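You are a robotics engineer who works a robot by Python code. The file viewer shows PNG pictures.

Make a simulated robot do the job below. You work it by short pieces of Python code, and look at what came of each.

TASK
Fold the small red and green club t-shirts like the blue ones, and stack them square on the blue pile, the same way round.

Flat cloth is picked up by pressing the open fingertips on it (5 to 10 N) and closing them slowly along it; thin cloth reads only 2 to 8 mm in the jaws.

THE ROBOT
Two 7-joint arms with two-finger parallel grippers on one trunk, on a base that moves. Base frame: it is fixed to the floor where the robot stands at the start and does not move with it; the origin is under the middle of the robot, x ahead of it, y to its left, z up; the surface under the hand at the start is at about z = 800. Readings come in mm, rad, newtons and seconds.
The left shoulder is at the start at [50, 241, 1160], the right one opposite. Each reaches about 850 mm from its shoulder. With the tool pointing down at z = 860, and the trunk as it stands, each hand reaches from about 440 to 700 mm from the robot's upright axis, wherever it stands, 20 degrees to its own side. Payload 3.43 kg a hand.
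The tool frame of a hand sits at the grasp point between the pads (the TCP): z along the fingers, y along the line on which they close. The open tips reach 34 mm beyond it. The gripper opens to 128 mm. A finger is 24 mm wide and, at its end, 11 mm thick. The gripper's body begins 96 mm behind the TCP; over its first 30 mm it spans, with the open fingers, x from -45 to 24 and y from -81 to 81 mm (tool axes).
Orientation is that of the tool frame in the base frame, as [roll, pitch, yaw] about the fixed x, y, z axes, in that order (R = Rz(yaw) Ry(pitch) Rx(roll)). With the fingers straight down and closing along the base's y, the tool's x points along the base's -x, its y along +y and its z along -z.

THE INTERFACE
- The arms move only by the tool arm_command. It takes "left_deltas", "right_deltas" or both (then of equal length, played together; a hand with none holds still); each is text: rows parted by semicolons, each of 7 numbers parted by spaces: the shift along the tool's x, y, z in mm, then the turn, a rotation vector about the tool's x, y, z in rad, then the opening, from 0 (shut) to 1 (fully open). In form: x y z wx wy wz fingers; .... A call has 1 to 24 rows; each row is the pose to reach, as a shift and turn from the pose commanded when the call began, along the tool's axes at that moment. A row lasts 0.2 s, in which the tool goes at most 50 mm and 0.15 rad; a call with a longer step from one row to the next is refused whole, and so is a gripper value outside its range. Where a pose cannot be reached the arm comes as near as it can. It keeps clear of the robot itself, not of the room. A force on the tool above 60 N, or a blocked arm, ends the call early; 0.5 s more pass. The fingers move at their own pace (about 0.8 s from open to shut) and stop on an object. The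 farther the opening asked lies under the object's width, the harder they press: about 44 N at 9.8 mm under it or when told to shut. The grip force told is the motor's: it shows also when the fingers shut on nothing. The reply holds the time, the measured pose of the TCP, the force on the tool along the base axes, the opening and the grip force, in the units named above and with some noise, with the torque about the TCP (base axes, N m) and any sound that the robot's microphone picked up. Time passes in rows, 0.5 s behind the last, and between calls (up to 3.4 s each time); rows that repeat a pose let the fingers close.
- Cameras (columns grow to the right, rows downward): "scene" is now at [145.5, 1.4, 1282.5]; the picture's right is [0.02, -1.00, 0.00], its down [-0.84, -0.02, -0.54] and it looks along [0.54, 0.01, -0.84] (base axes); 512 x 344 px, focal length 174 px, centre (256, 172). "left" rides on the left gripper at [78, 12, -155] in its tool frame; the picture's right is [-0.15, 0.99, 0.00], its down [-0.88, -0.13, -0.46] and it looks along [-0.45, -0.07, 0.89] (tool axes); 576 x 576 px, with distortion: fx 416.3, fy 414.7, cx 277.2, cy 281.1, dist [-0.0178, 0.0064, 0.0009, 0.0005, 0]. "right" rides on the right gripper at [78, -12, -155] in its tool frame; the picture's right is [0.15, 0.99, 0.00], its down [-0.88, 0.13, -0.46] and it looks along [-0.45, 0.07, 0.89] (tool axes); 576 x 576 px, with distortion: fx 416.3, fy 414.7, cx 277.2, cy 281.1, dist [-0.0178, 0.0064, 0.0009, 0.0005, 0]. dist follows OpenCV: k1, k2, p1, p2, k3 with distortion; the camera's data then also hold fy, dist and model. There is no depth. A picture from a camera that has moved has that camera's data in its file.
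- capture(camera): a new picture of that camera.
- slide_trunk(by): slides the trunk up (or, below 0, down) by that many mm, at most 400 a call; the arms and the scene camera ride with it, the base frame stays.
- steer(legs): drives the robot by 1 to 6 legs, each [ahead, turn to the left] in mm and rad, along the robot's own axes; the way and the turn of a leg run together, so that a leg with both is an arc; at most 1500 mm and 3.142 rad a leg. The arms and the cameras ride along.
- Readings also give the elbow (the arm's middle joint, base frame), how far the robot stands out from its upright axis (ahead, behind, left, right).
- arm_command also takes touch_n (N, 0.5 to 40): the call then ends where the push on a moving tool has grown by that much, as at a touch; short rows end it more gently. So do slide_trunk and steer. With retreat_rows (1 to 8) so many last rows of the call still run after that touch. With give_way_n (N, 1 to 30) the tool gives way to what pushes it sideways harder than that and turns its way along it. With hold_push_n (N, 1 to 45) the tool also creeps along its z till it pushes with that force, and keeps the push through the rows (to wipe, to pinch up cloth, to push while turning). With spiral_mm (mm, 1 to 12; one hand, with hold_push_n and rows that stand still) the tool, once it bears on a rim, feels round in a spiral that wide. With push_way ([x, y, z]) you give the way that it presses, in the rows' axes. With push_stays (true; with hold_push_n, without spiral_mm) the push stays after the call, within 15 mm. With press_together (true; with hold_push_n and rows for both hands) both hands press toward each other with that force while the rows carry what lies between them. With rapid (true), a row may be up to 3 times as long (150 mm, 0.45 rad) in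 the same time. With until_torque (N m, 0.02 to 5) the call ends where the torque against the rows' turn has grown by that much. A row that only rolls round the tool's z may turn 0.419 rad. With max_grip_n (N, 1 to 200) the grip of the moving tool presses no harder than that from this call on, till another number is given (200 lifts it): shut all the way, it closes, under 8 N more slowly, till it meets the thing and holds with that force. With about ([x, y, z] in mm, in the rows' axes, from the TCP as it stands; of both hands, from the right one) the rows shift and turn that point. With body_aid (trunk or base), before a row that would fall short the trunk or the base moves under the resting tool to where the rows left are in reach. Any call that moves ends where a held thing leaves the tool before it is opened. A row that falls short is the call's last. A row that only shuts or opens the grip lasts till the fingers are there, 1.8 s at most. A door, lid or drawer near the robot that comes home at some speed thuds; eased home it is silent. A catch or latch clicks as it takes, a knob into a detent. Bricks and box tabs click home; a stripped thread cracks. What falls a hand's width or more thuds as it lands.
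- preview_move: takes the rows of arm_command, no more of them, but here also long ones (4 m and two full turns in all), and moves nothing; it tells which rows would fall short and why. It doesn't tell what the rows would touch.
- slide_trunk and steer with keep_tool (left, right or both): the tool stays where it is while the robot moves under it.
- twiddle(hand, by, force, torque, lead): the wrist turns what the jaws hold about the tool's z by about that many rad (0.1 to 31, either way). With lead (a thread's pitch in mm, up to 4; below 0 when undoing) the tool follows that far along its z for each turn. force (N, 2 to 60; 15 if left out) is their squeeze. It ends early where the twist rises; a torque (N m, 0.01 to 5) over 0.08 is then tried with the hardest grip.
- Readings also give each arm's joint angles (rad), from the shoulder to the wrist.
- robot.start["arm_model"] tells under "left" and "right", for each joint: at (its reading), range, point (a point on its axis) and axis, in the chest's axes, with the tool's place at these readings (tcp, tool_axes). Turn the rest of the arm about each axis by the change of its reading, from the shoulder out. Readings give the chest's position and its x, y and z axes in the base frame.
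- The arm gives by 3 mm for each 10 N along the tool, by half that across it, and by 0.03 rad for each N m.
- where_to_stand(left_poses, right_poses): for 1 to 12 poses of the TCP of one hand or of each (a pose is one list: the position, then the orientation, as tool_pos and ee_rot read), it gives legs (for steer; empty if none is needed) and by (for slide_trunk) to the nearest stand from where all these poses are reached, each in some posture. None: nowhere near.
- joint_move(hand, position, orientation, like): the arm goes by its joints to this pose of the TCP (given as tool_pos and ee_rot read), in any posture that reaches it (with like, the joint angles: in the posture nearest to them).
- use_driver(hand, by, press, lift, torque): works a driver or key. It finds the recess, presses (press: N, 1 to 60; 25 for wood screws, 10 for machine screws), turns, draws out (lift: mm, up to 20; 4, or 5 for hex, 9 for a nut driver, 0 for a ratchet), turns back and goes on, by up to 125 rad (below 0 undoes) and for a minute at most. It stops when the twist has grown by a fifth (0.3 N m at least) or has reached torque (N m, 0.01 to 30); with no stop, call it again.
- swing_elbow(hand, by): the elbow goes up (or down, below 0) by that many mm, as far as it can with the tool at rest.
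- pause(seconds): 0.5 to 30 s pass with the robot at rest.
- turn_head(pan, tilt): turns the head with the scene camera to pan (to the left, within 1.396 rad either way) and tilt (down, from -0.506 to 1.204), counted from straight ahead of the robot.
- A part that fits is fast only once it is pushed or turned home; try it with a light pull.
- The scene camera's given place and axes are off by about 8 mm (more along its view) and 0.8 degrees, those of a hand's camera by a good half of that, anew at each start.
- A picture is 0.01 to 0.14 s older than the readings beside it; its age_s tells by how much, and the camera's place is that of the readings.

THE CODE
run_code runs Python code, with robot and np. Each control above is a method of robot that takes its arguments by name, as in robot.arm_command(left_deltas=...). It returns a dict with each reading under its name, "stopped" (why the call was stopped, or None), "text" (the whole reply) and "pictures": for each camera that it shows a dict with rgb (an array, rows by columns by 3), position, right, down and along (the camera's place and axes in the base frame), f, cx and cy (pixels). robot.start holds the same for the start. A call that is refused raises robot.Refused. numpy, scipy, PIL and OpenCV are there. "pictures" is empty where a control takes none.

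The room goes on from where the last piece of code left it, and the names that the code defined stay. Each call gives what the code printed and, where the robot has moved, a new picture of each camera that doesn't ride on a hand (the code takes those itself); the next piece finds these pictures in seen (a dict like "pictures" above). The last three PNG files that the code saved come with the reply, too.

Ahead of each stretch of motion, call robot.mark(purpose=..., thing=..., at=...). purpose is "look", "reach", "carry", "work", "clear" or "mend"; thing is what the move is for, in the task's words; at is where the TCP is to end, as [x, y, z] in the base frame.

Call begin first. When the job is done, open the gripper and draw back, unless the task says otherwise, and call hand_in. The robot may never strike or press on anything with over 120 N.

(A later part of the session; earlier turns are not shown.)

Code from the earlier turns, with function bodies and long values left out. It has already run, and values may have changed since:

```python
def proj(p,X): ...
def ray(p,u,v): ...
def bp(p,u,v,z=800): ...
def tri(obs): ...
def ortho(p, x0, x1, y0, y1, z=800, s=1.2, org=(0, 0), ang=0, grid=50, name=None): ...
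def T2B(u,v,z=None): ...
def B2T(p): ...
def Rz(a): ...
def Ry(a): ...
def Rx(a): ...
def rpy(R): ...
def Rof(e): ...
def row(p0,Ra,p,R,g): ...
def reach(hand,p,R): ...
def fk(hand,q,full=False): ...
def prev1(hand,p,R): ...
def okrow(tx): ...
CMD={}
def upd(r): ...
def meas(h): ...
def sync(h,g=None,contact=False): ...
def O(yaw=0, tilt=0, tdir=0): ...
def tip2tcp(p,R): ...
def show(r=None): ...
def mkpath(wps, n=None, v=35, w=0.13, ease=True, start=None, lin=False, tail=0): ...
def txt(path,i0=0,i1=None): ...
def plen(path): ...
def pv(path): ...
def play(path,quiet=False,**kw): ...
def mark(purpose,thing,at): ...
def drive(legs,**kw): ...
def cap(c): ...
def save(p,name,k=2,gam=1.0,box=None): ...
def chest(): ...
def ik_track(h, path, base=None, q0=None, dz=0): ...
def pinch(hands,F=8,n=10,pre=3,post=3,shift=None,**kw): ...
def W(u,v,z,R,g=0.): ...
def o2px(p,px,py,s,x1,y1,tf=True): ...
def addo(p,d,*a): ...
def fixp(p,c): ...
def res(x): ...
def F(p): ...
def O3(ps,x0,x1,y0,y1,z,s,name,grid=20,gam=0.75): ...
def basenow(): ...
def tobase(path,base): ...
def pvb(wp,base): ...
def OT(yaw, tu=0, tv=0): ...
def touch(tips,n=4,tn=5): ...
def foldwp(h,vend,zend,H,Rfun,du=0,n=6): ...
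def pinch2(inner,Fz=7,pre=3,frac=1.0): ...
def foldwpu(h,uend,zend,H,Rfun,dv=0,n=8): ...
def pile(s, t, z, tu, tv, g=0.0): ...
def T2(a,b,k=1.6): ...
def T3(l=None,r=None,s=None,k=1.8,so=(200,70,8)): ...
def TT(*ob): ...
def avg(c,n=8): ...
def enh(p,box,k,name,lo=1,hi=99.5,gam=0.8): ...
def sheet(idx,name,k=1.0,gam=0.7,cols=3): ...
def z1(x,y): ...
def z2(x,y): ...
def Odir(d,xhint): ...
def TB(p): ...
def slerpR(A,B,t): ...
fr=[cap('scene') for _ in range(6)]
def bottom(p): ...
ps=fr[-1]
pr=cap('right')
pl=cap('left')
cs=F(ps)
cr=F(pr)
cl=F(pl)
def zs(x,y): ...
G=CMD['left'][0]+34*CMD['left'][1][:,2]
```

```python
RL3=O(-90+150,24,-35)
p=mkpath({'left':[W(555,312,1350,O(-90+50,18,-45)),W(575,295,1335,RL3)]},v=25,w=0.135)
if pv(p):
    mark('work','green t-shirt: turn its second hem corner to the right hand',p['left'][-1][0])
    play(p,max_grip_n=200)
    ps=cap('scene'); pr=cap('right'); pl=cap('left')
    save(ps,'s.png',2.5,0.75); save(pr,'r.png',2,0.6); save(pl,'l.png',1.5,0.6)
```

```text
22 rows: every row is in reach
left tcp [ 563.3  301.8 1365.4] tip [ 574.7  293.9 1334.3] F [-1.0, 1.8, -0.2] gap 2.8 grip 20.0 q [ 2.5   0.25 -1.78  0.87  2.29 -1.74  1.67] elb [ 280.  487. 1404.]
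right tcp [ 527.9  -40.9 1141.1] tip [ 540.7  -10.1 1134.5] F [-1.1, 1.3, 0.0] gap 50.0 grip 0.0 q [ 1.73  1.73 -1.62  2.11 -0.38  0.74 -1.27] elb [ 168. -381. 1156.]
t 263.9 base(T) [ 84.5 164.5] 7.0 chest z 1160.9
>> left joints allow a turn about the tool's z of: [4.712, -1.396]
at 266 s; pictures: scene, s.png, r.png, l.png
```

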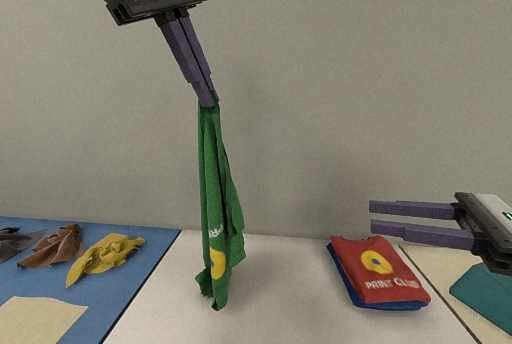

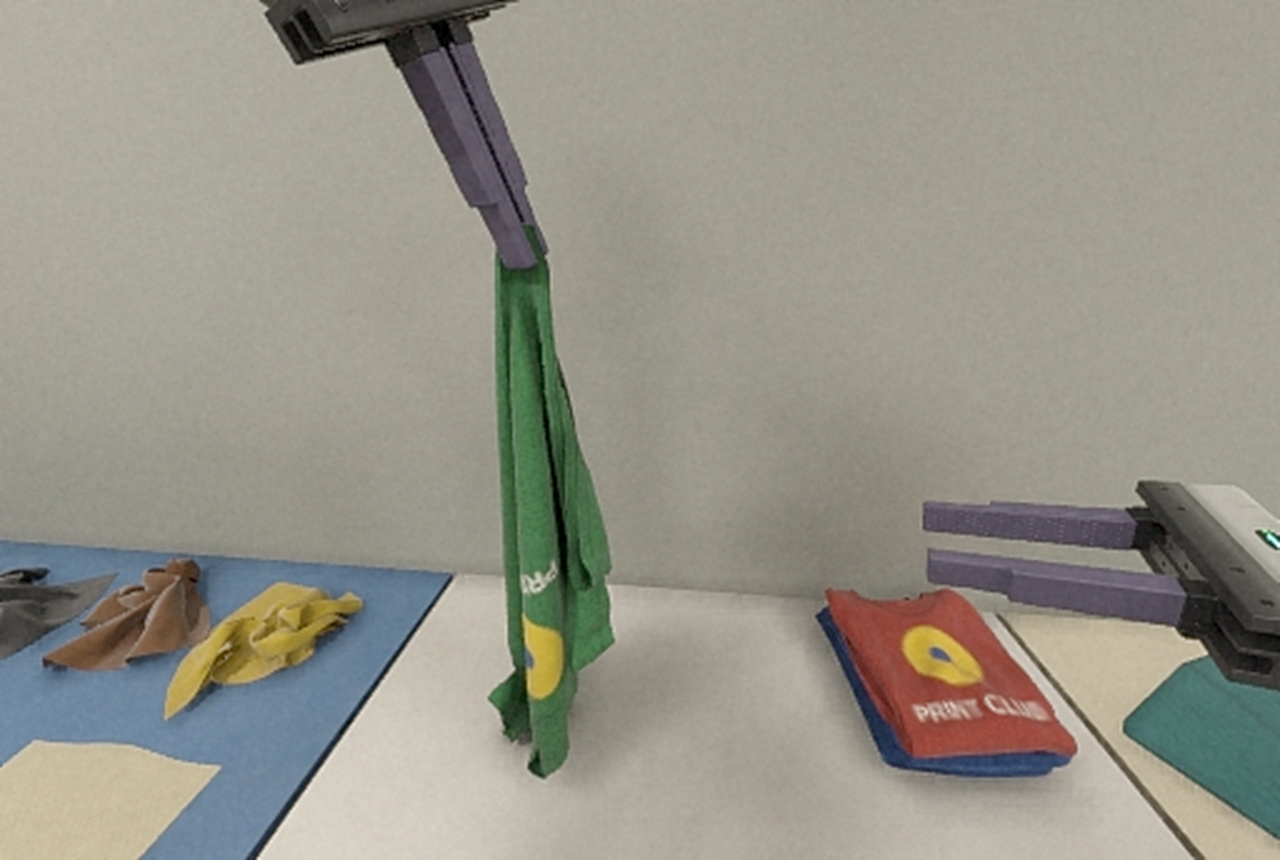

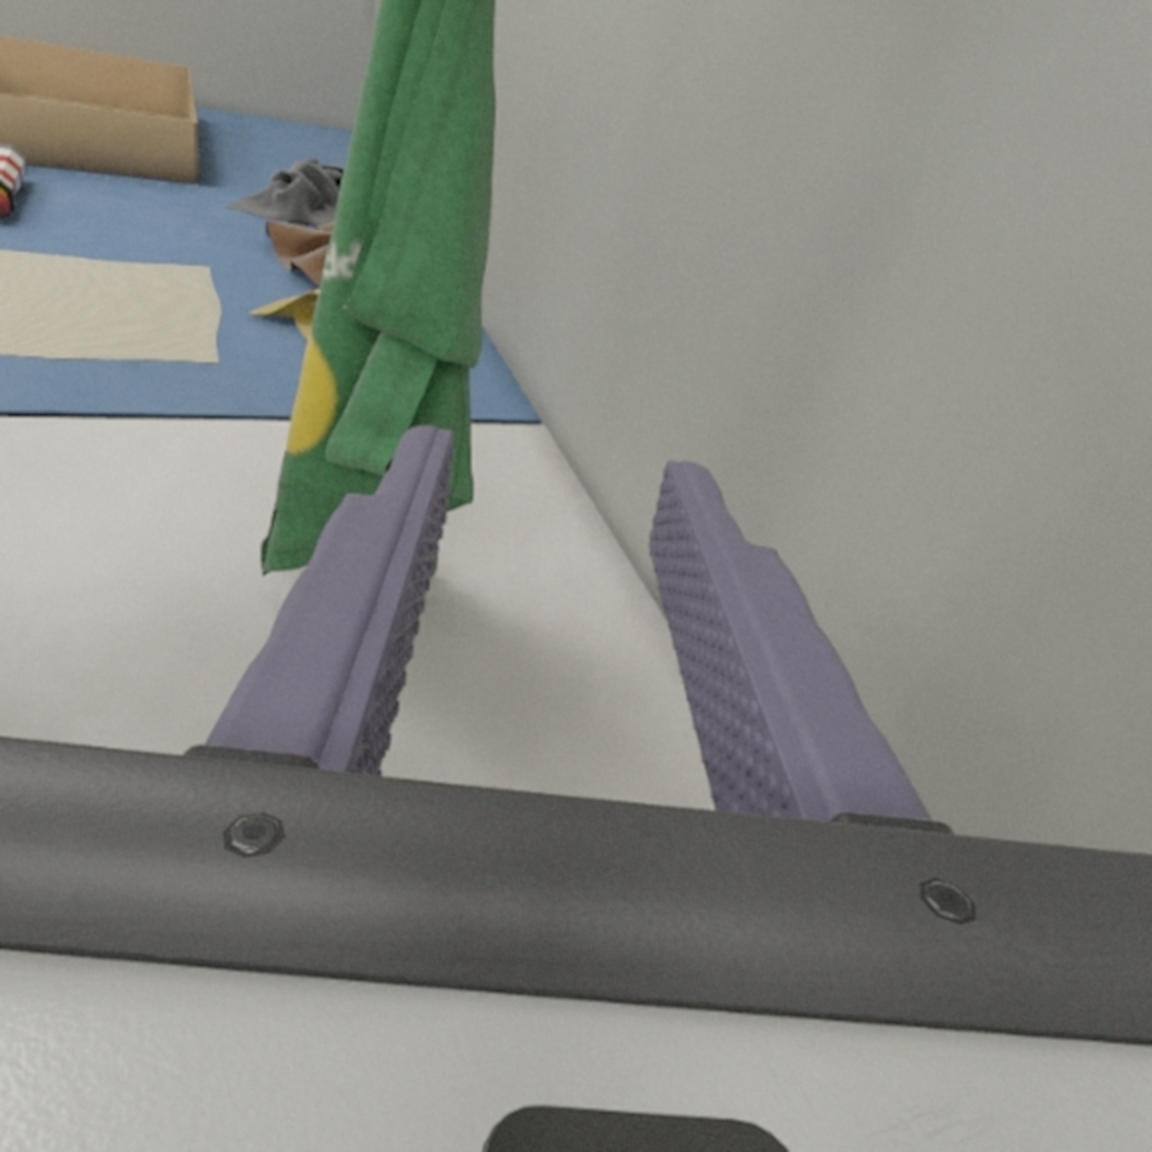

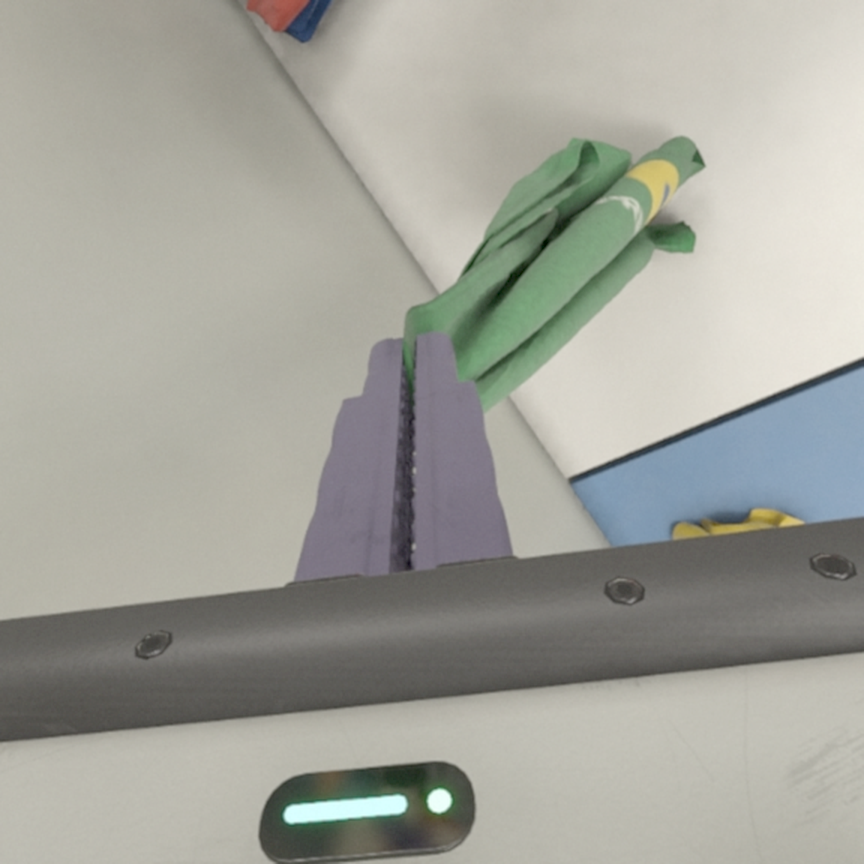

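```python
ps=avg('scene',6); pr=avg('right',3); pl=avg('left',3)
enh(ps,(180,160,270,320),8,'s.png',gam=0.9); enh(pr,(120,40,270,300),5,'r.png',gam=0.9); enh(pl,(260,80,480,280),5.5,'l.png',gam=1.3)
```

```text
at 266 s; pictures: s.png, r.png, l.png
```

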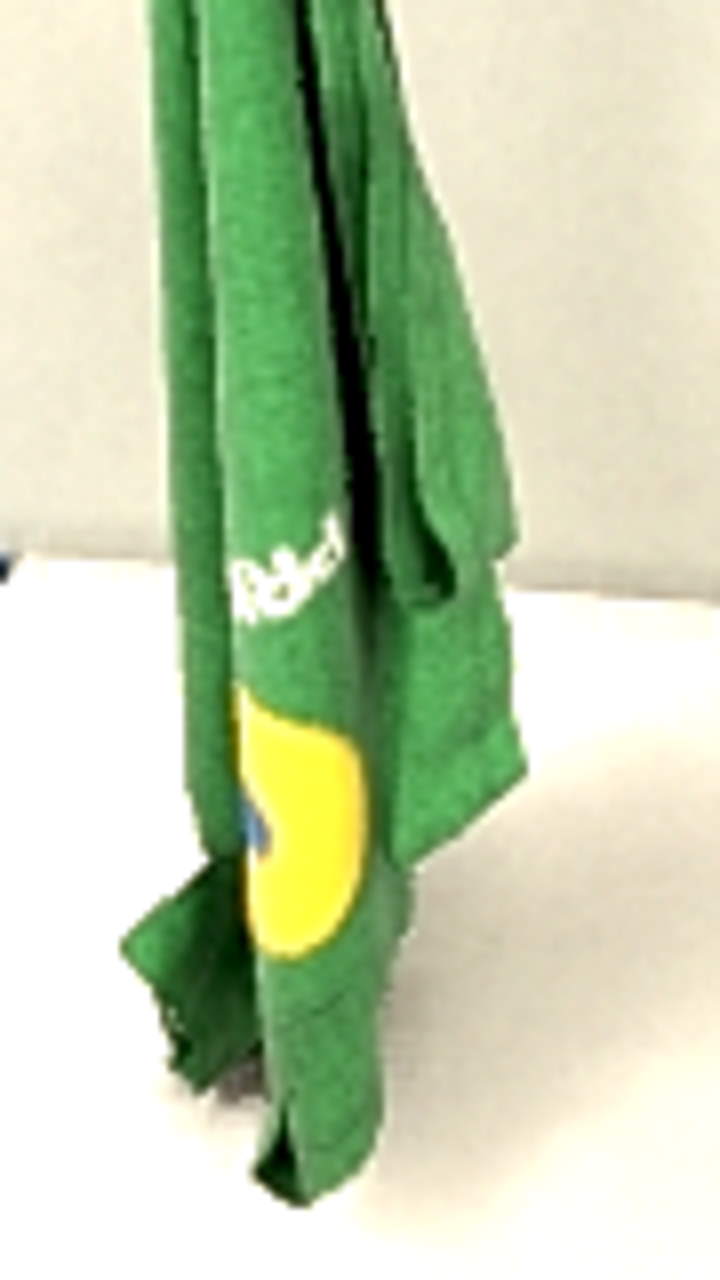

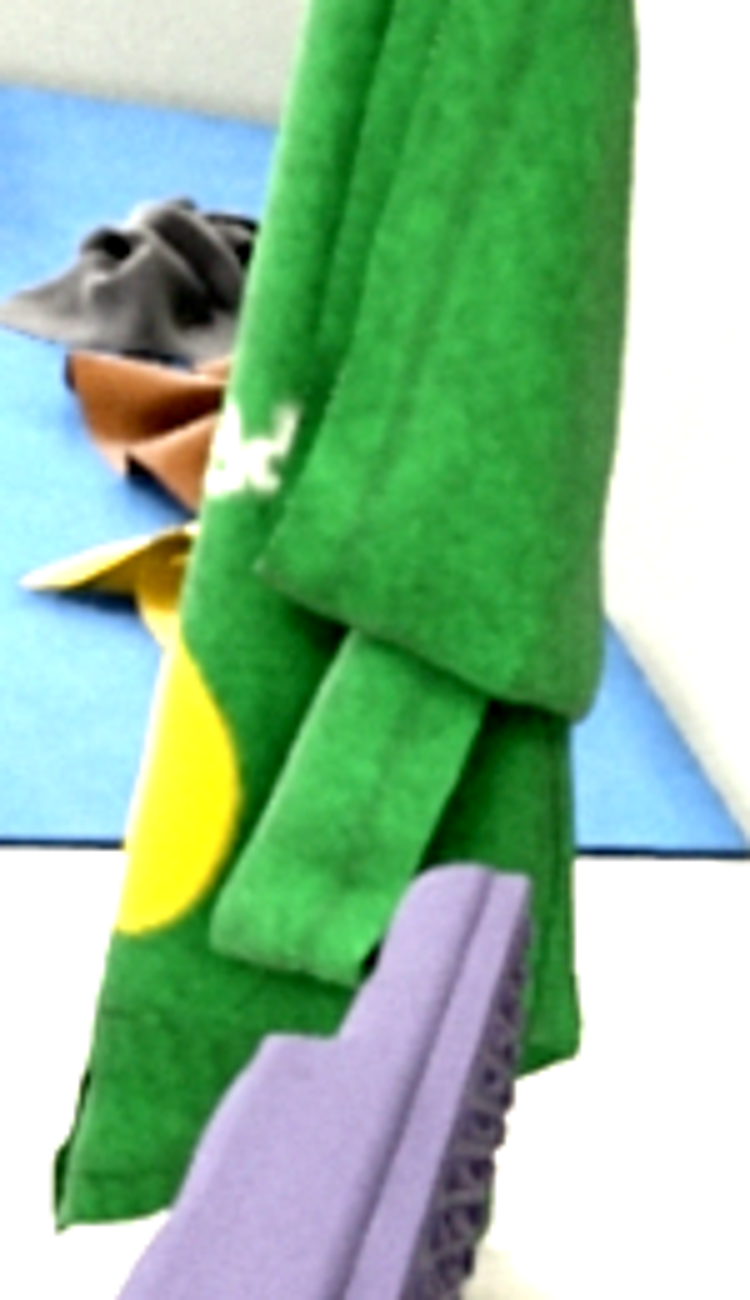

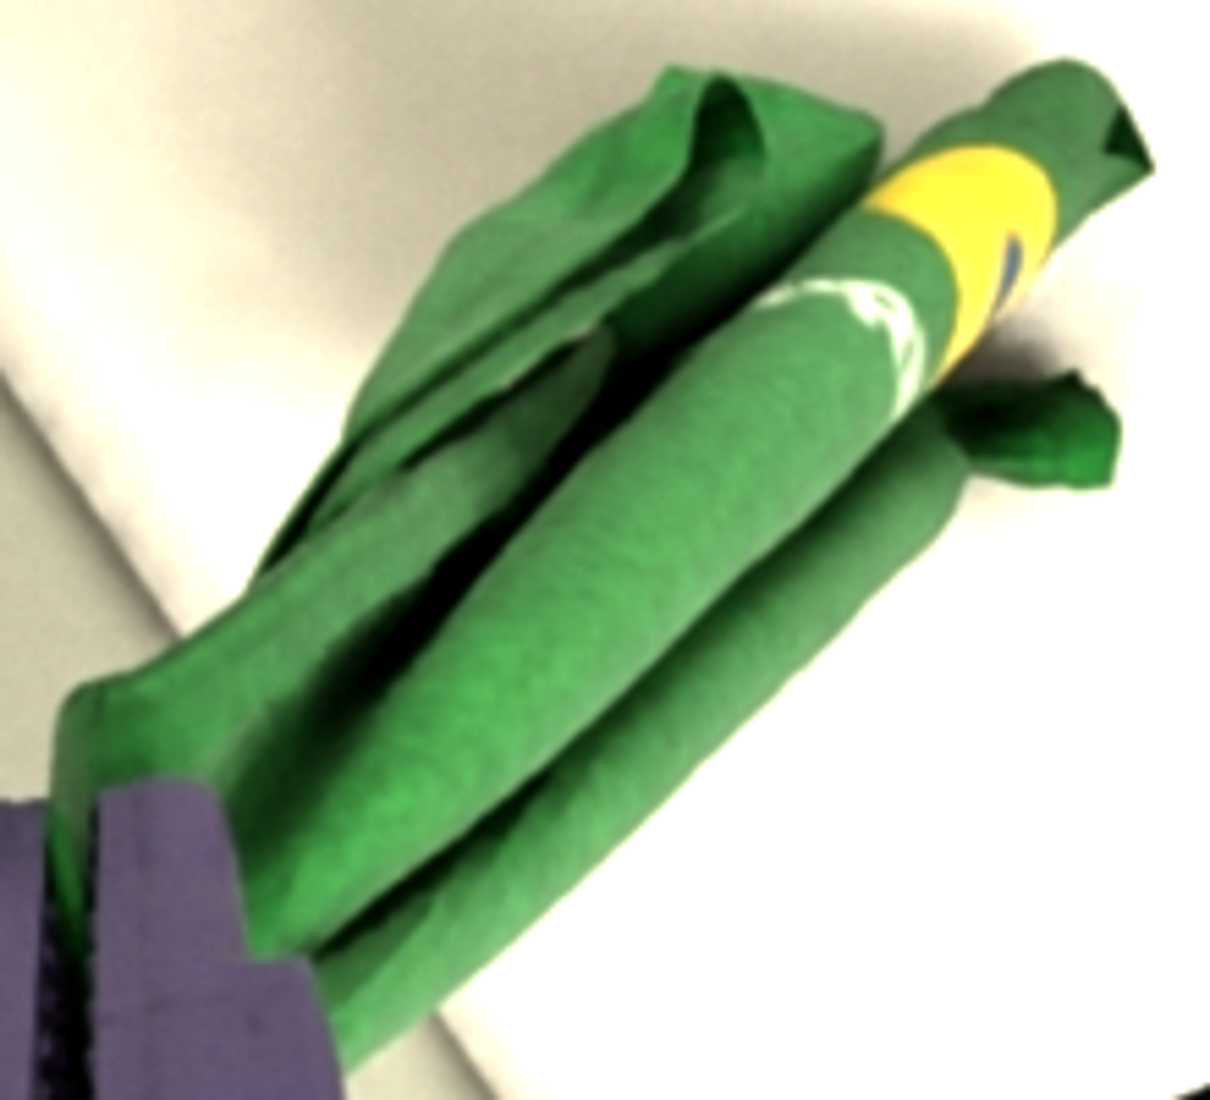

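```python
cs=F(ps); cr=F(pr); cl=F(pl)
def zs(x,y): return (cs,180+x/8-.5,160+y/8-.5)
def zr(x,y): return (cr,120+x/5-.5,40+y/5-.5)
def zl(x,y): return (cl,260+x/5.5-.5,80+y/5.5-.5)
for nm,obs in [('corner',[zs(452,585),zr(258,570),zl(720,78)]),('corner sl',[zs(452,585),zl(720,78)]),('inner',[zs(392,598),zl(764,160)]),('seam',[zs(518,545),zr(520,700),zl(450,240)]),('seam sr',[zs(518,545),zr(520,700)]),('seam2',[zs(505,555),zr(585,718)]),('cuffup',[zs(528,770),zr(360,985),zl(668,68)]),('sl',[zs(400,870),zr(212,945),zl(880,125)]),('hem up',[zs(418,480),zl(690,160)]),('hem up',[zs(418,480),zr(330,400)]),('collar',[zs(255,1175),zl(1152,170)])]:
    X,e=tri(obs); print(nm,B2T(X).round(0),e)
```

```text
corner [ 540.  255. 1063.] [array([0.2, 1.1]), array([ 2.2, -1.8]), array([ 0.7, -0.3])]
corner sl [ 540.  255. 1067.] [array([ 0.1, -0. ]), array([0.1, 0.1])]
inner [ 542.  272. 1059.] [array([ 0.6, -0.1]), array([1.1, 0.7])]
seam [ 599.  247. 1036.] [array([-0.1, -1.6]), array([2.6, 1.9]), array([ 4.8, -2.4])]
seam sr [ 594.  246. 1037.] [array([-0.1, -0.7]), array([-1. ,  1.2])]
seam2 [ 610.  254. 1025.] [array([-0.2, -2.6]), array([-4. ,  4.2])]
cuffup [566. 241. 967.] [array([-0.1,  0.2]), array([ 0.5, -0.3]), array([ 0. , -0.2])]
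sl [538. 277. 954.] [array([-0.1, -0.1]), array([0.4, 0.2]), array([ 0.5, -0.5])]
hem up [ 545.  264. 1098.] [array([-0.1,  0. ]), array([-0.1, -0.1])]
hem up [ 552.  266. 1093.] [array([-0. , -0.2]), array([-0.3,  0.4])]
collar [508. 326. 845.] [array([-0.1,  0. ]), array([-0.1, -0.1])]
at 266 s; pictures: none, as the robot has not moved
```

```python
RL4=O(-90+212,27,-32)
dR=np.array([np.cos(np.radians(20))*np.cos(np.radians(70)),np.cos(np.radians(20))*np.sin(np.radians(70)),-np.sin(np.radians(20))])
RR3=Odir(dR,(0,0,1))
cexp=np.array([585,247,1075.])
p=mkpath({'left':[W(577,293,1350,RL4)],'right':[W(*(cexp-105*dR),RR3,44/128)]},v=22,w=0.105)
if pv(p):
    mark('reach','green t-shirt second hem corner',tip2tcp(cexp+22*dR,RR3))
    play(p)
    ps=cap('scene'); pr=cap('right'); pl=cap('left')
    save(ps,'s.png',2.5,0.75); save(pr,'r.png',2,0.6); save(pl,'l.png',1.5,0.6)
```

```text
13 rows: every row is in reach
left tcp [ 564.2  301.1 1379.9] tip [ 577.3  292.9 1349.6] F [-0.7, 3.7, 0.9] gap 2.8 grip 21.4 q [ 2.6   0.24 -1.95  0.88  2.42 -1.66  2.71] elb [ 260.  483. 1419.]
right tcp [ 541.3  124.4 1122.8] tip [ 552.1  154.5 1111.2] F [-1.6, 0.5, -0.4] gap 44.0 grip 0.1 q [ 1.8   1.24 -1.67  2.21 -1.13  0.42 -0.33] elb [ 311. -341. 1186.]
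t 268.8 base(T) [ 84.5 164.5] 7.0 chest z 1160.9
>> left joints allow a turn about the tool's z of: [5.76, -0.349]
>> right joints allow a turn about the tool's z of: [4.363, -2.793]
at 270 s; pictures: scene, s.png, r.png, l.png
```

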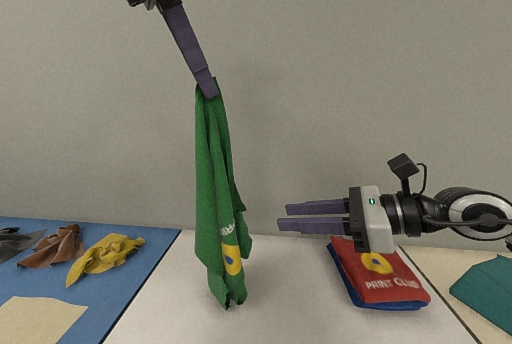

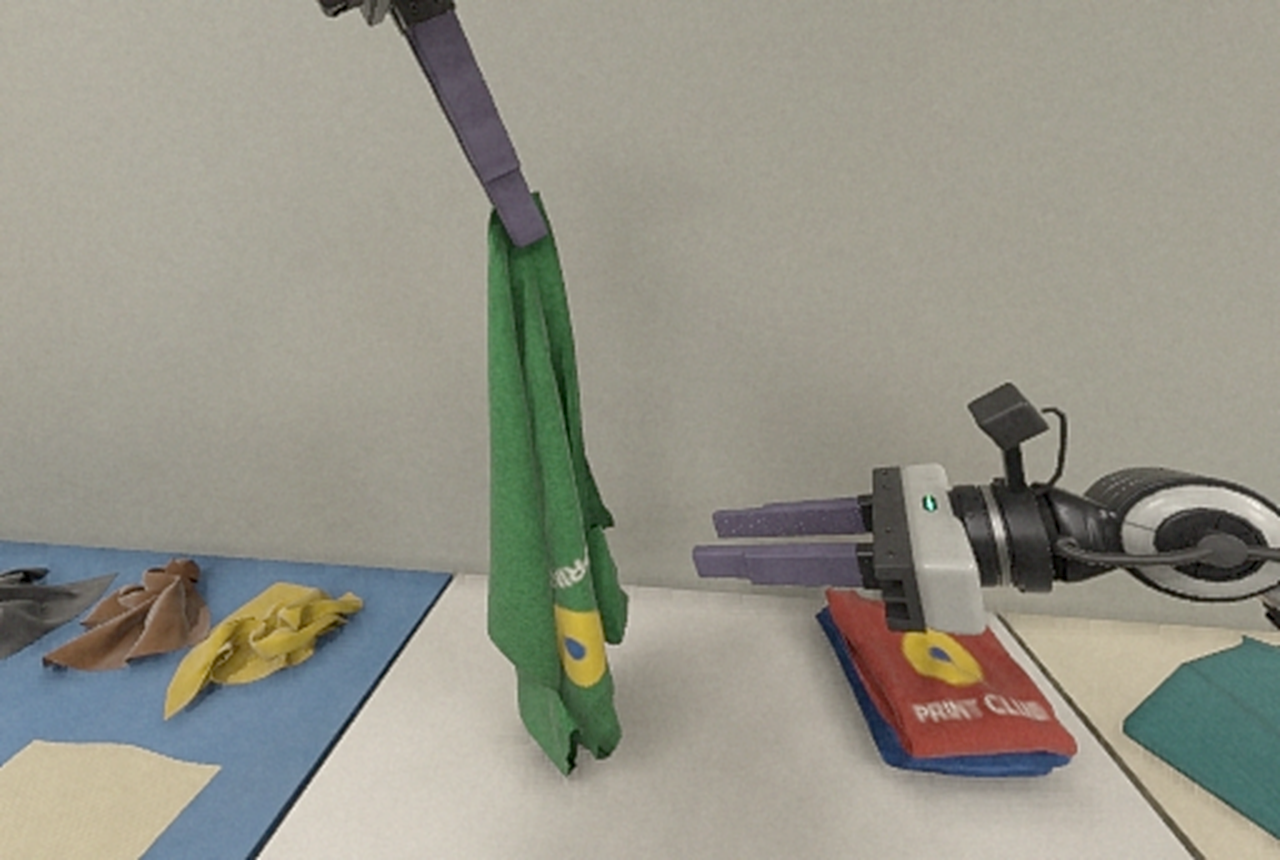

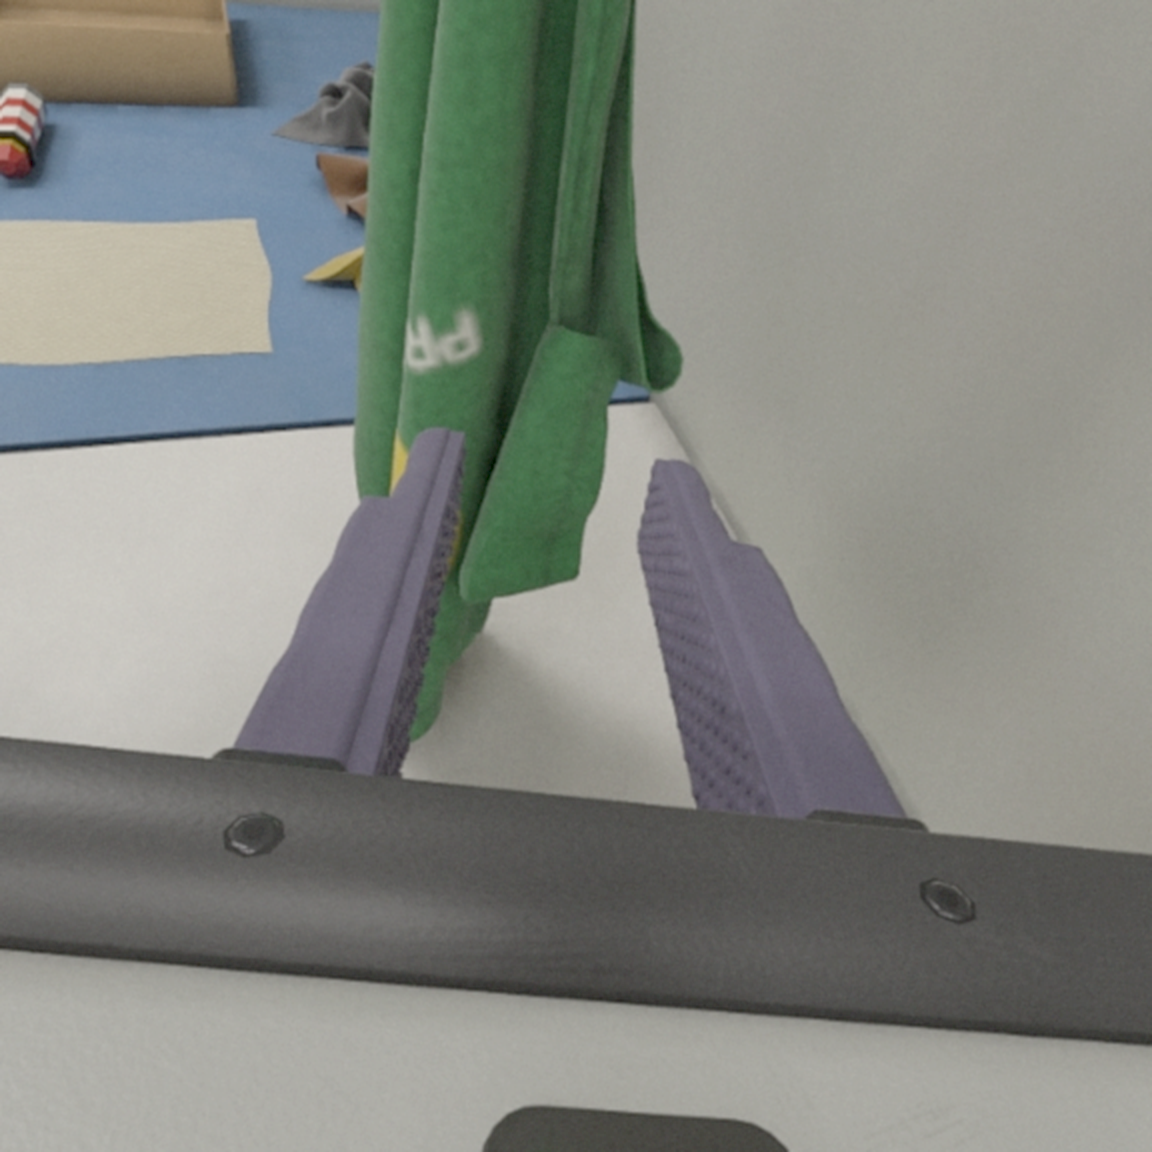

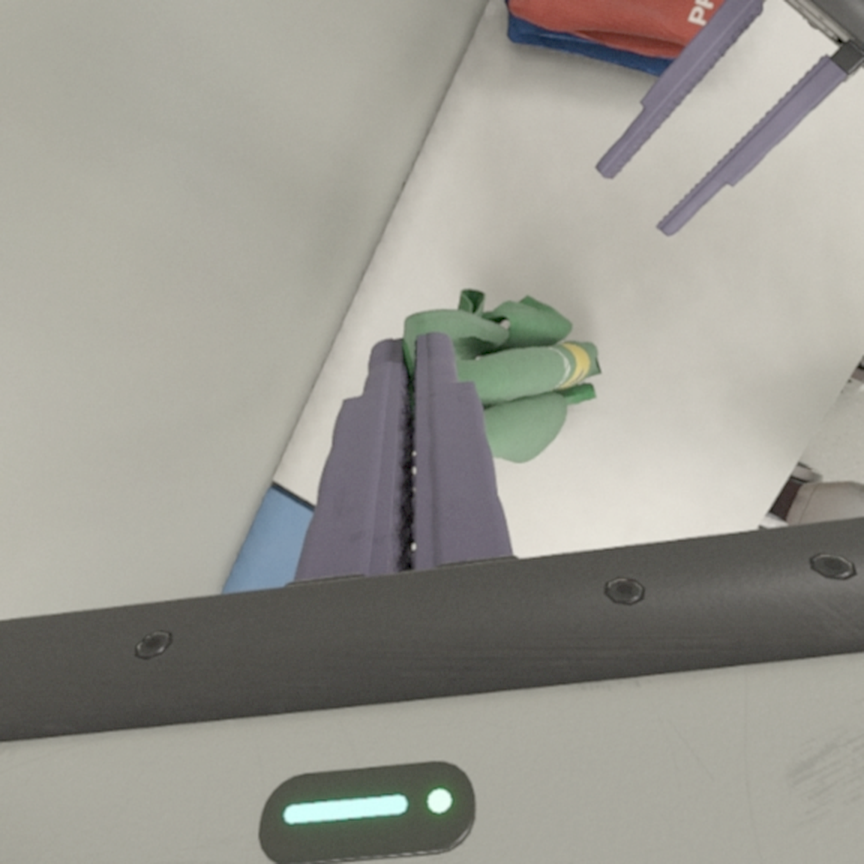

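```python
ps=avg('scene',6); pr=avg('right',3); pl=avg('left',3)
enh(ps,(205,165,275,270),10,'s.png',gam=0.9); enh(pr,(230,60,370,260),6,'r.png',gam=0.9); enh(pl,(260,170,410,290),8,'l.png',gam=1.3)
```

```text
at 270 s; pictures: s.png, r.png, l.png
```

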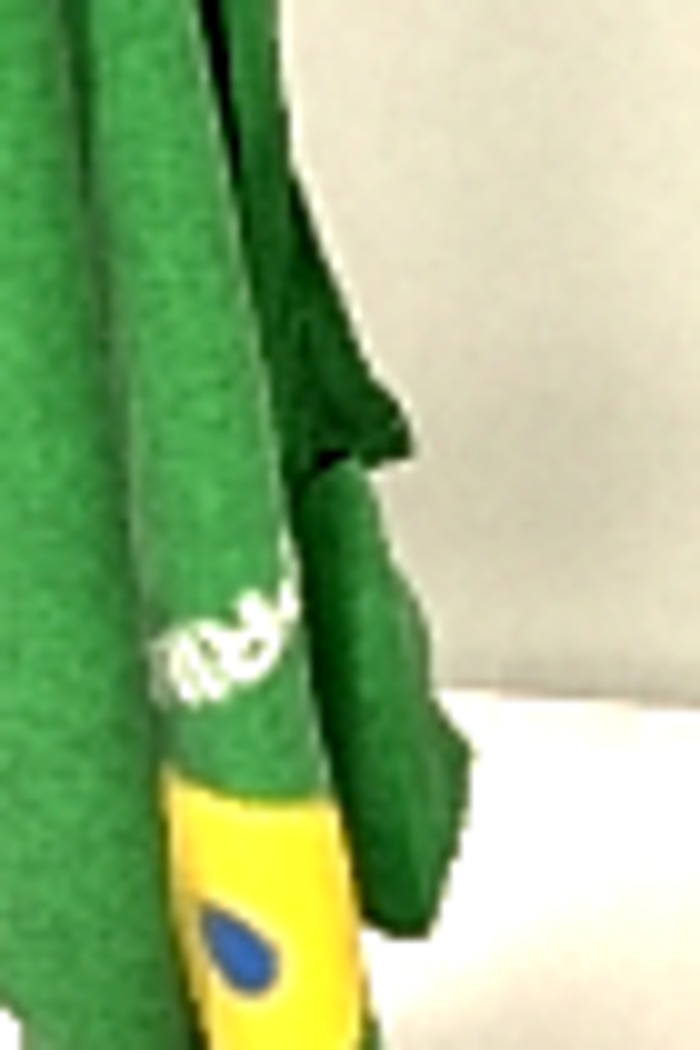

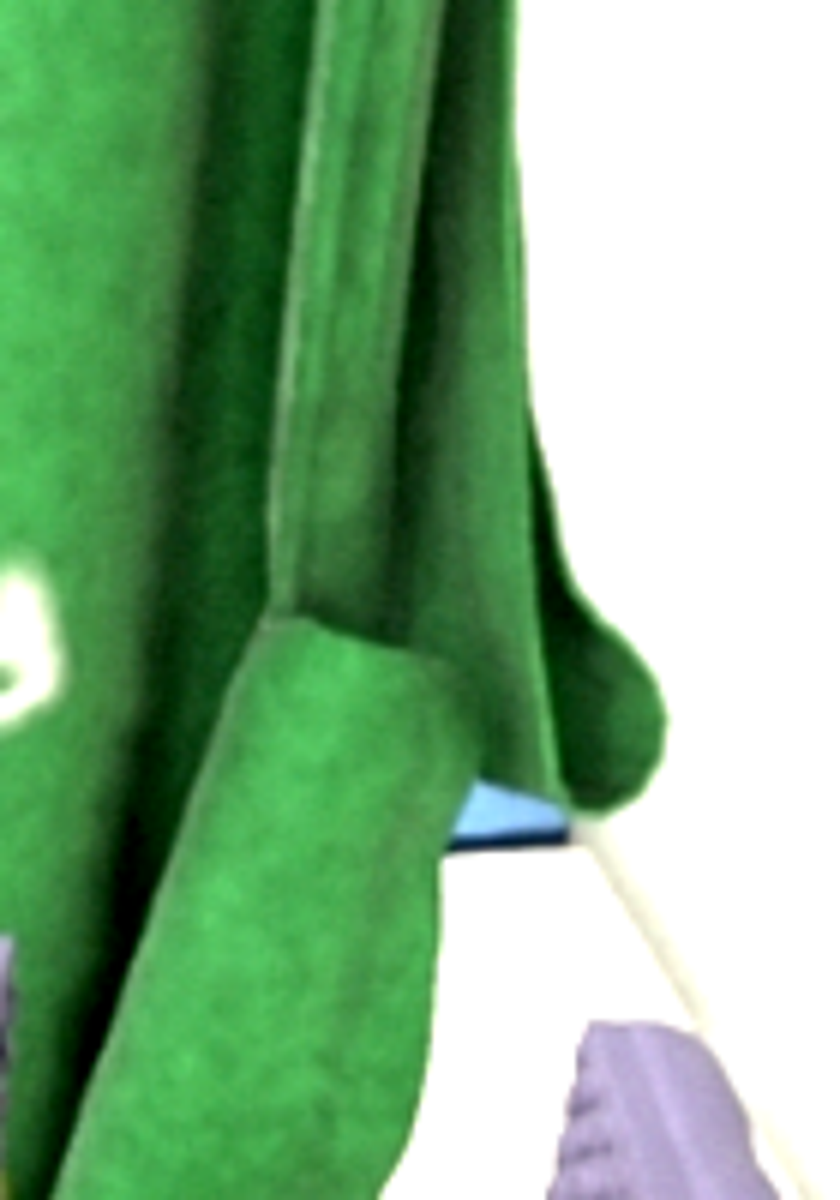

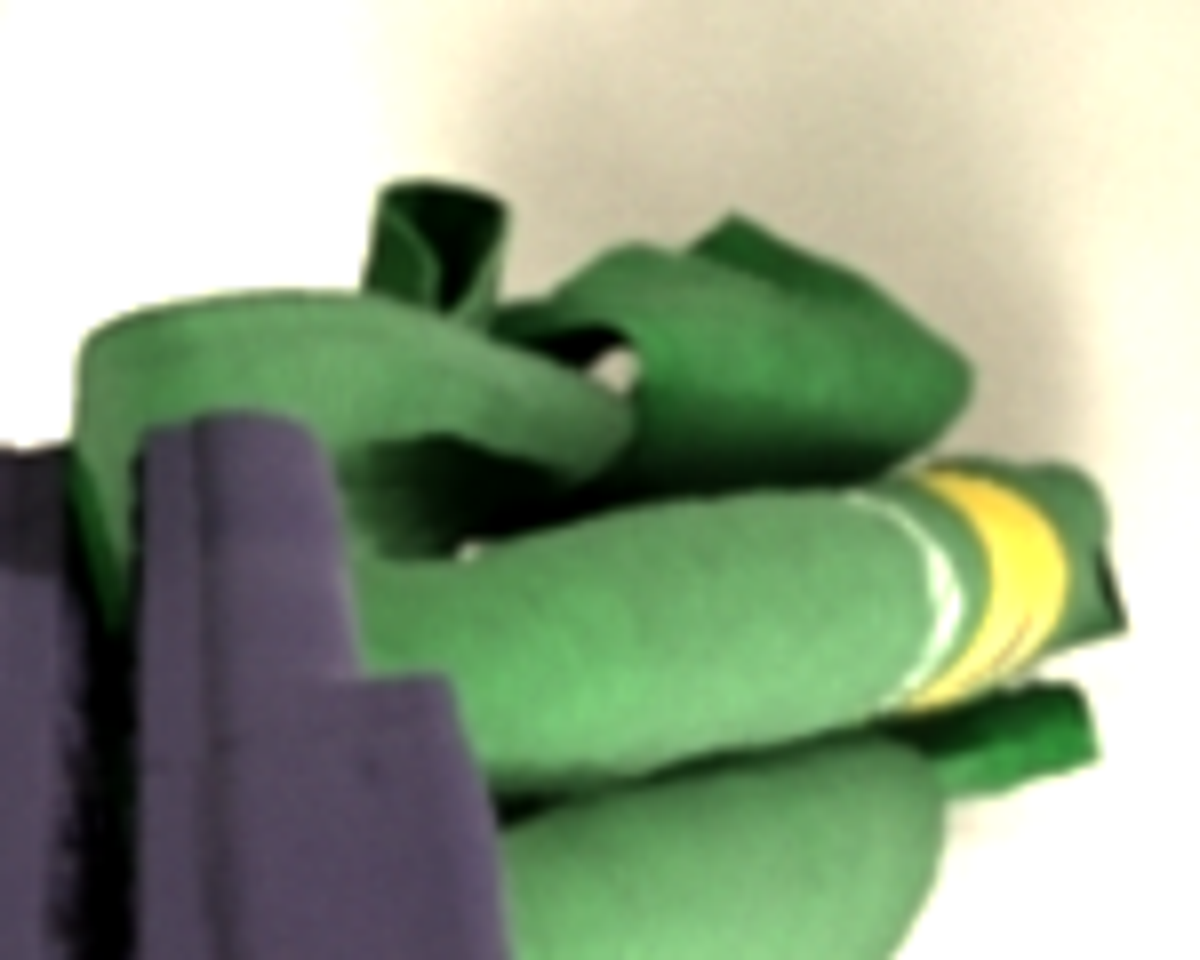

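```python
cs=F(ps); cr=F(pr); cl=F(pl)
def zs(x,y): return (cs,205+x/10-.5,165+y/10-.5)
def zr(x,y): return (cr,230+x/6-.5,60+y/6-.5)
def zl(x,y): return (cl,260+x/8-.5,170+y/8-.5)
for nm,obs in [('inner',[zs(412,455),zr(565,808),zl(505,205)]),('inner sr',[zs(412,455),zr(565,808)]),('inner rl',[zr(565,808),zl(505,205)]),('outer',[zs(400,405),zr(665,720),zl(382,192)]),('outer rl',[zr(665,720),zl(382,192)]),('bot',[zr(620,812),zl(440,182)]),('up',[zr(570,585),zl(438,265)]),('cufflow',[zs(350,460),zr(290,618)]),('cufflow2',[zr(470,690),zl(635,245)]),('cuffup',[zs(472,760),(cr,578/2,575/2),zl(733,215)])]:
    X,e=tri(obs); print(nm,B2T(X).round(0),e)
def onz(o,z):
    c,u,v=o; O_=B2T(np.array(c['position'])); d=B2T(ray(c,u,v)); return (O_+d*(z-O_[2])/d[2]).round(0)
for px,z in [((505,205),1065),((490,325),1062),((382,192),1072),((365,290),1075),((635,245),1080),((550,300),1080),((630,420),1090)]: print(px,onz(zl(*px),z))
```

```text
inner [ 624.  246. 1069.] [array([-0.2,  0. ]), array([-1. ,  0.1]), array([-0.3, -0.9])]
inner sr [ 624.  246. 1069.] [array([-0. , -0.1]), array([-0.2,  0.3])]
inner rl [ 624.  247. 1069.] [array([-1.1,  0. ]), array([-0.4, -0.5])]
outer [ 639.  252. 1075.] [array([-0.4, -0.4]), array([-0.6,  1.4]), array([ 0.3, -0.5])]
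outer rl [ 639.  253. 1076.] [array([-0.4,  0. ]), array([-0.1, -0.2])]
bot [ 633.  248. 1066.] [array([ 0.2, -0. ]), array([0.1, 0.1])]
up [ 624.  259. 1092.] [array([-1.2,  0. ]), array([-0.4, -0.6])]
cufflow [ 587.  255. 1093.] [array([-0., -0.]), array([-0.1,  0. ])]
cufflow2 [ 603.  245. 1089.] [array([-4.8, -0. ]), array([-2. , -2.2])]
cuffup [604. 229. 985.] [array([-0.1, -0.4]), array([-0.8,  1.1]), array([-0. ,  0.2])]
(505, 205) [ 624.  247. 1065.]
(490, 325) [ 618.  263. 1062.]
(382, 192) [ 639.  253. 1072.]
(365, 290) [ 635.  267. 1075.]
(635, 245) [ 601.  245. 1080.]
(550, 300) [ 609.  257. 1080.]
(630, 420) [ 590.  267. 1090.]
at 270 s; pictures: none, as the robot has not moved
```

```python
def dirv(az,dn): return np.array([np.cos(np.radians(dn))*np.cos(np.radians(az)),np.cos(np.radians(dn))*np.sin(np.radians(az)),-np.sin(np.radians(dn))])
dR=dirv(93,22); RR4=Odir(dR,(0,0,1))
tg=np.array([629.5,272,1069])
p=mkpath({'right':[W(*(tg-52*dR),RR4,34/128),W(*tg,RR4,34/128)]},v=17,w=0.09)
if pv(p):
    mark('reach','green t-shirt second hem corner',tip2tcp(tg,RR4))
    play(p)
    ps=cap('scene'); pr=cap('right'); pl=cap('left')
    enh(ps,(205,165,325,270),8,'s.png',gam=0.9); enh(pr,(170,110,400,330),5,'r.png',gam=0.9); enh(pl,(240,130,410,290),6,'l.png',gam=1.3)
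```

```text
12 rows: every row is in reach
left tcp [ 564.1  300.9 1379.8] tip [ 577.2  292.7 1349.5] F [-1.5, 4.9, 2.0] gap 2.8 grip 20.5 q [ 2.6   0.24 -1.95  0.89  2.42 -1.65  2.71] elb [ 260.  485. 1420.]
right tcp [ 631.7  240.5 1081.5] tip [ 630.   272.  1068.9] F [-2.1, 0.4, 0.1] gap 35.0 grip 0.1 q [ 1.5   0.61 -1.44  1.4  -0.68  0.85 -1.08] elb [ 441. -199. 1147.]
t 272.6 base(T) [ 84.6 164.4] 7.0 chest z 1162.6
>> right joints allow a turn about the tool's z of: [4.887, -2.094]
at 274 s; pictures: scene, s.png, r.png, l.png
```

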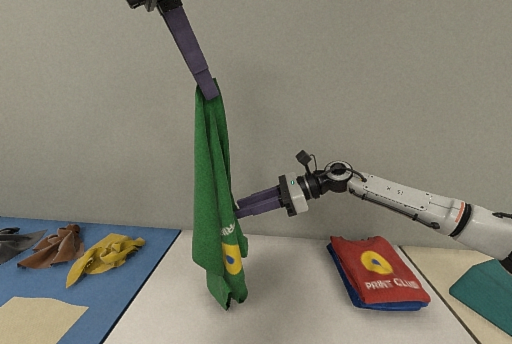

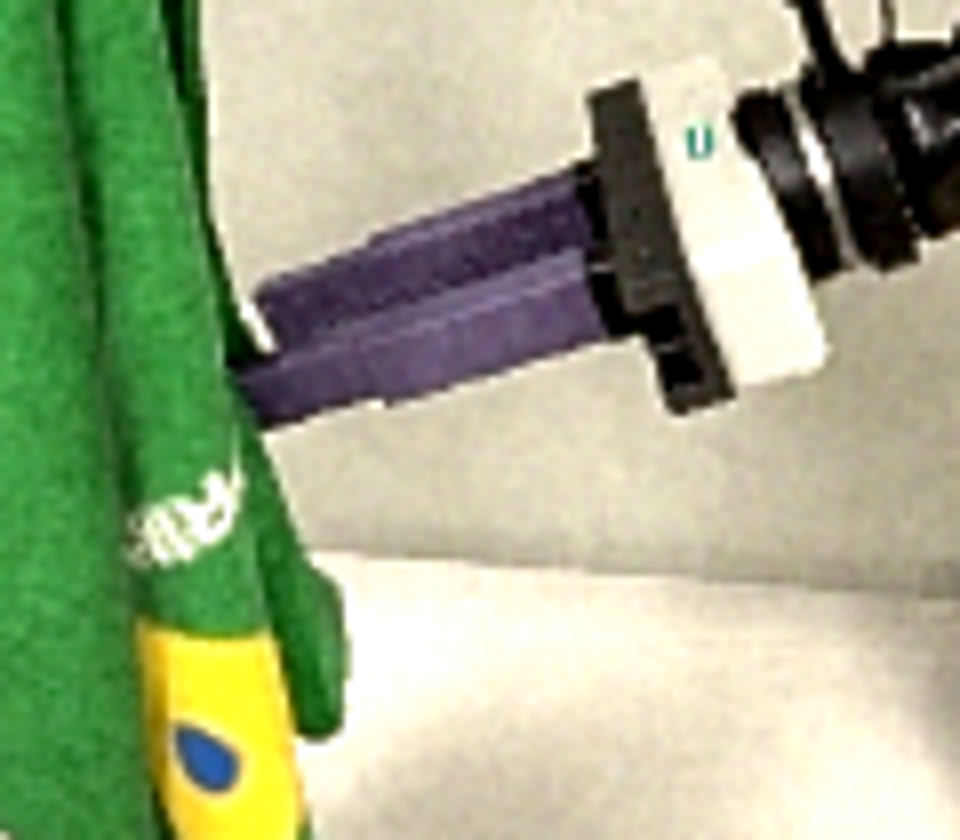

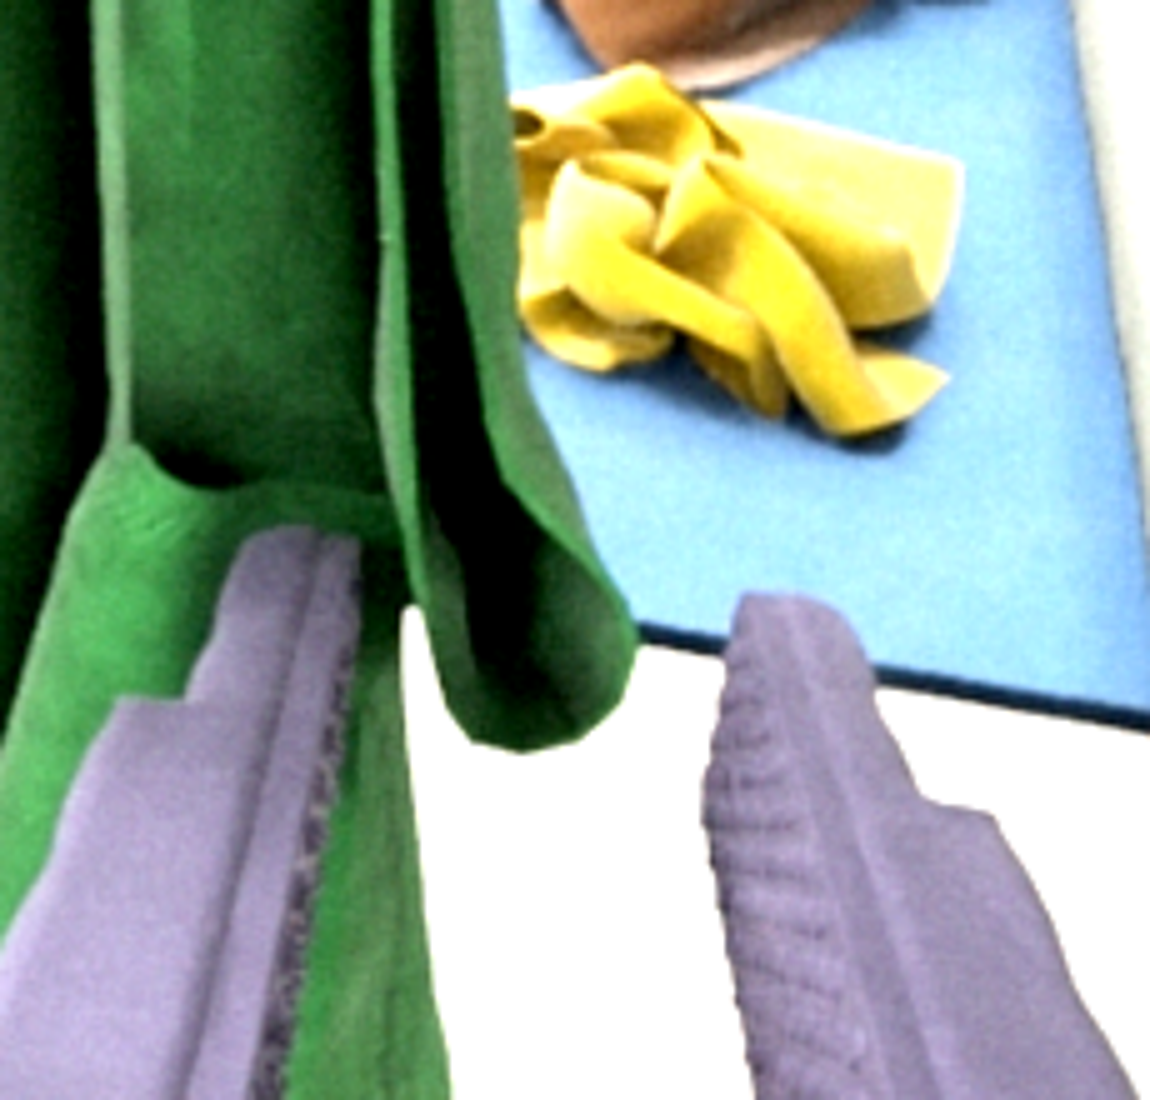

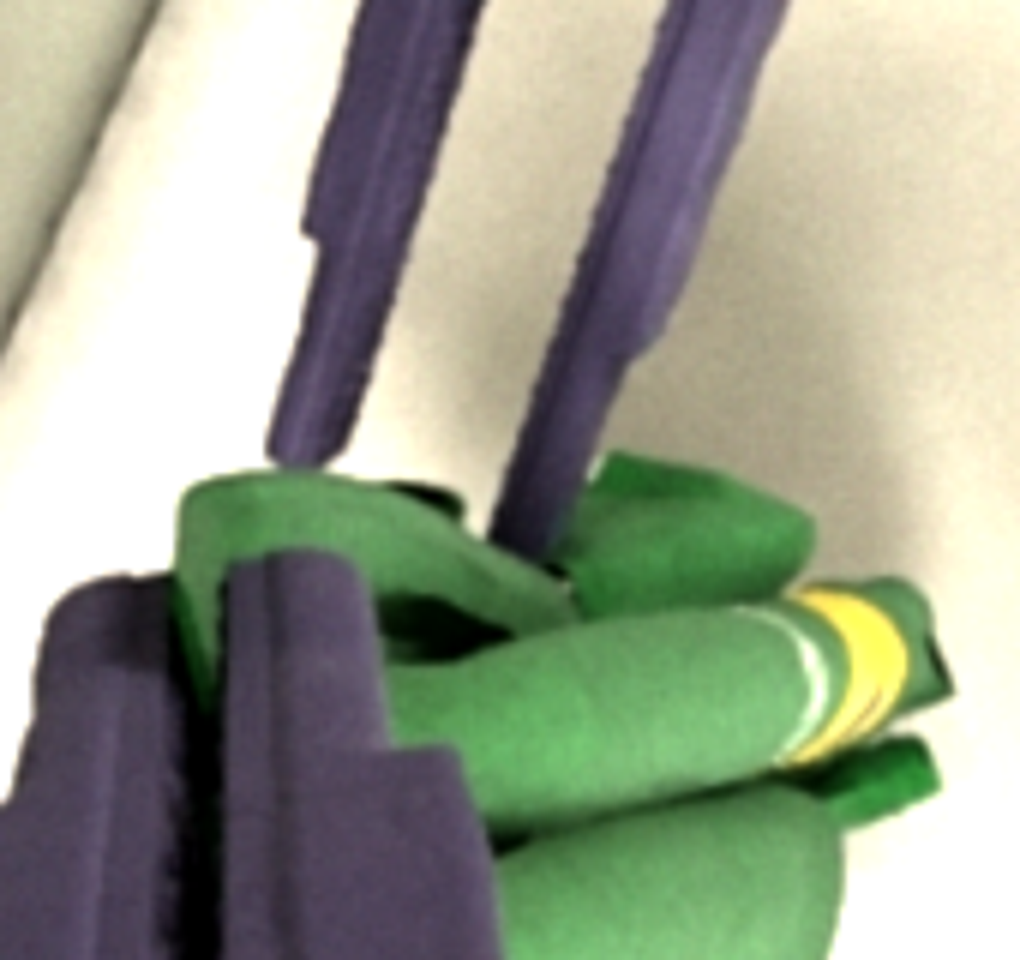

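```python
pr=avg('right',3); pl=avg('left',3); ps=avg('scene',5)
cs=F(ps); cr=F(pr); cl=F(pl)
def zr(x,y): return (cr,170+x/5-.5,110+y/5-.5)
def zl(x,y): return (cl,240+x/6-.5,130+y/6-.5)
tp,Rm=meas('right'); tip=tp+34*Rm[:,2]
for nm,obs in [('inner',[zr(465,735),zl(462,500)]),('bot',[zr(525,752),zl(430,484)]),('outer',[zr(637,640),zl(385,478)]),('cuff',[zr(130,440),zl(575,615)])]:
    X,e=tri(obs); X=B2T(X); print(nm,X.round(0),'tool',(Rm.T@(X-tip)).round(0),e)
for q in [(12,-17.5,0),(-12,-17.5,0),(12,17.5,0),(-12,17.5,0)]:
    X=tip+Rm@np.array(q); print(q,X.round(0),((proj(cr,TB(X))+.5-[170,110])*5).round(0),((proj(cl,TB(X))+.5-[240,130])*6).round(0))
enh(pr,(170,110,400,400),4,'r.png',gam=0.7); enh(pl,(270,180,380,260),10,'l.png',gam=0.9); enh(ps,(220,190,270,250),16,'s.png',gam=0.7)
```

```text
inner [ 623.  269. 1064.] tool [-6. -7. -1.] [array([-3.4,  0.4]), array([-1.4, -0.3])]
bot [ 630.  268. 1063.] tool [-6. -1. -1.] [array([-2.2,  0.2]), array([-0.9, -0.2])]
outer [ 637.  271. 1077.] tool [ 7.  7. -4.] [array([-5.4,  0.4]), array([-2.1, -0.7])]
cuff [ 589.  279. 1085.] tool [ 19. -41.   2.] [array([-1.3,  0.2]), array([-0.6, -0.1])]
(12, -17.5, 0) [ 612.  275. 1080.] [363. 549.] [473. 547.]
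(-12, -17.5, 0) [ 613.  267. 1058.] [338. 777.] [509. 512.]
(12, 17.5, 0) [ 647.  277. 1080.] [730. 597.] [307. 479.]
(-12, 17.5, 0) [ 648.  268. 1058.] [686. 821.] [350. 448.]
at 274 s; pictures: r.png, l.png, s.png
```

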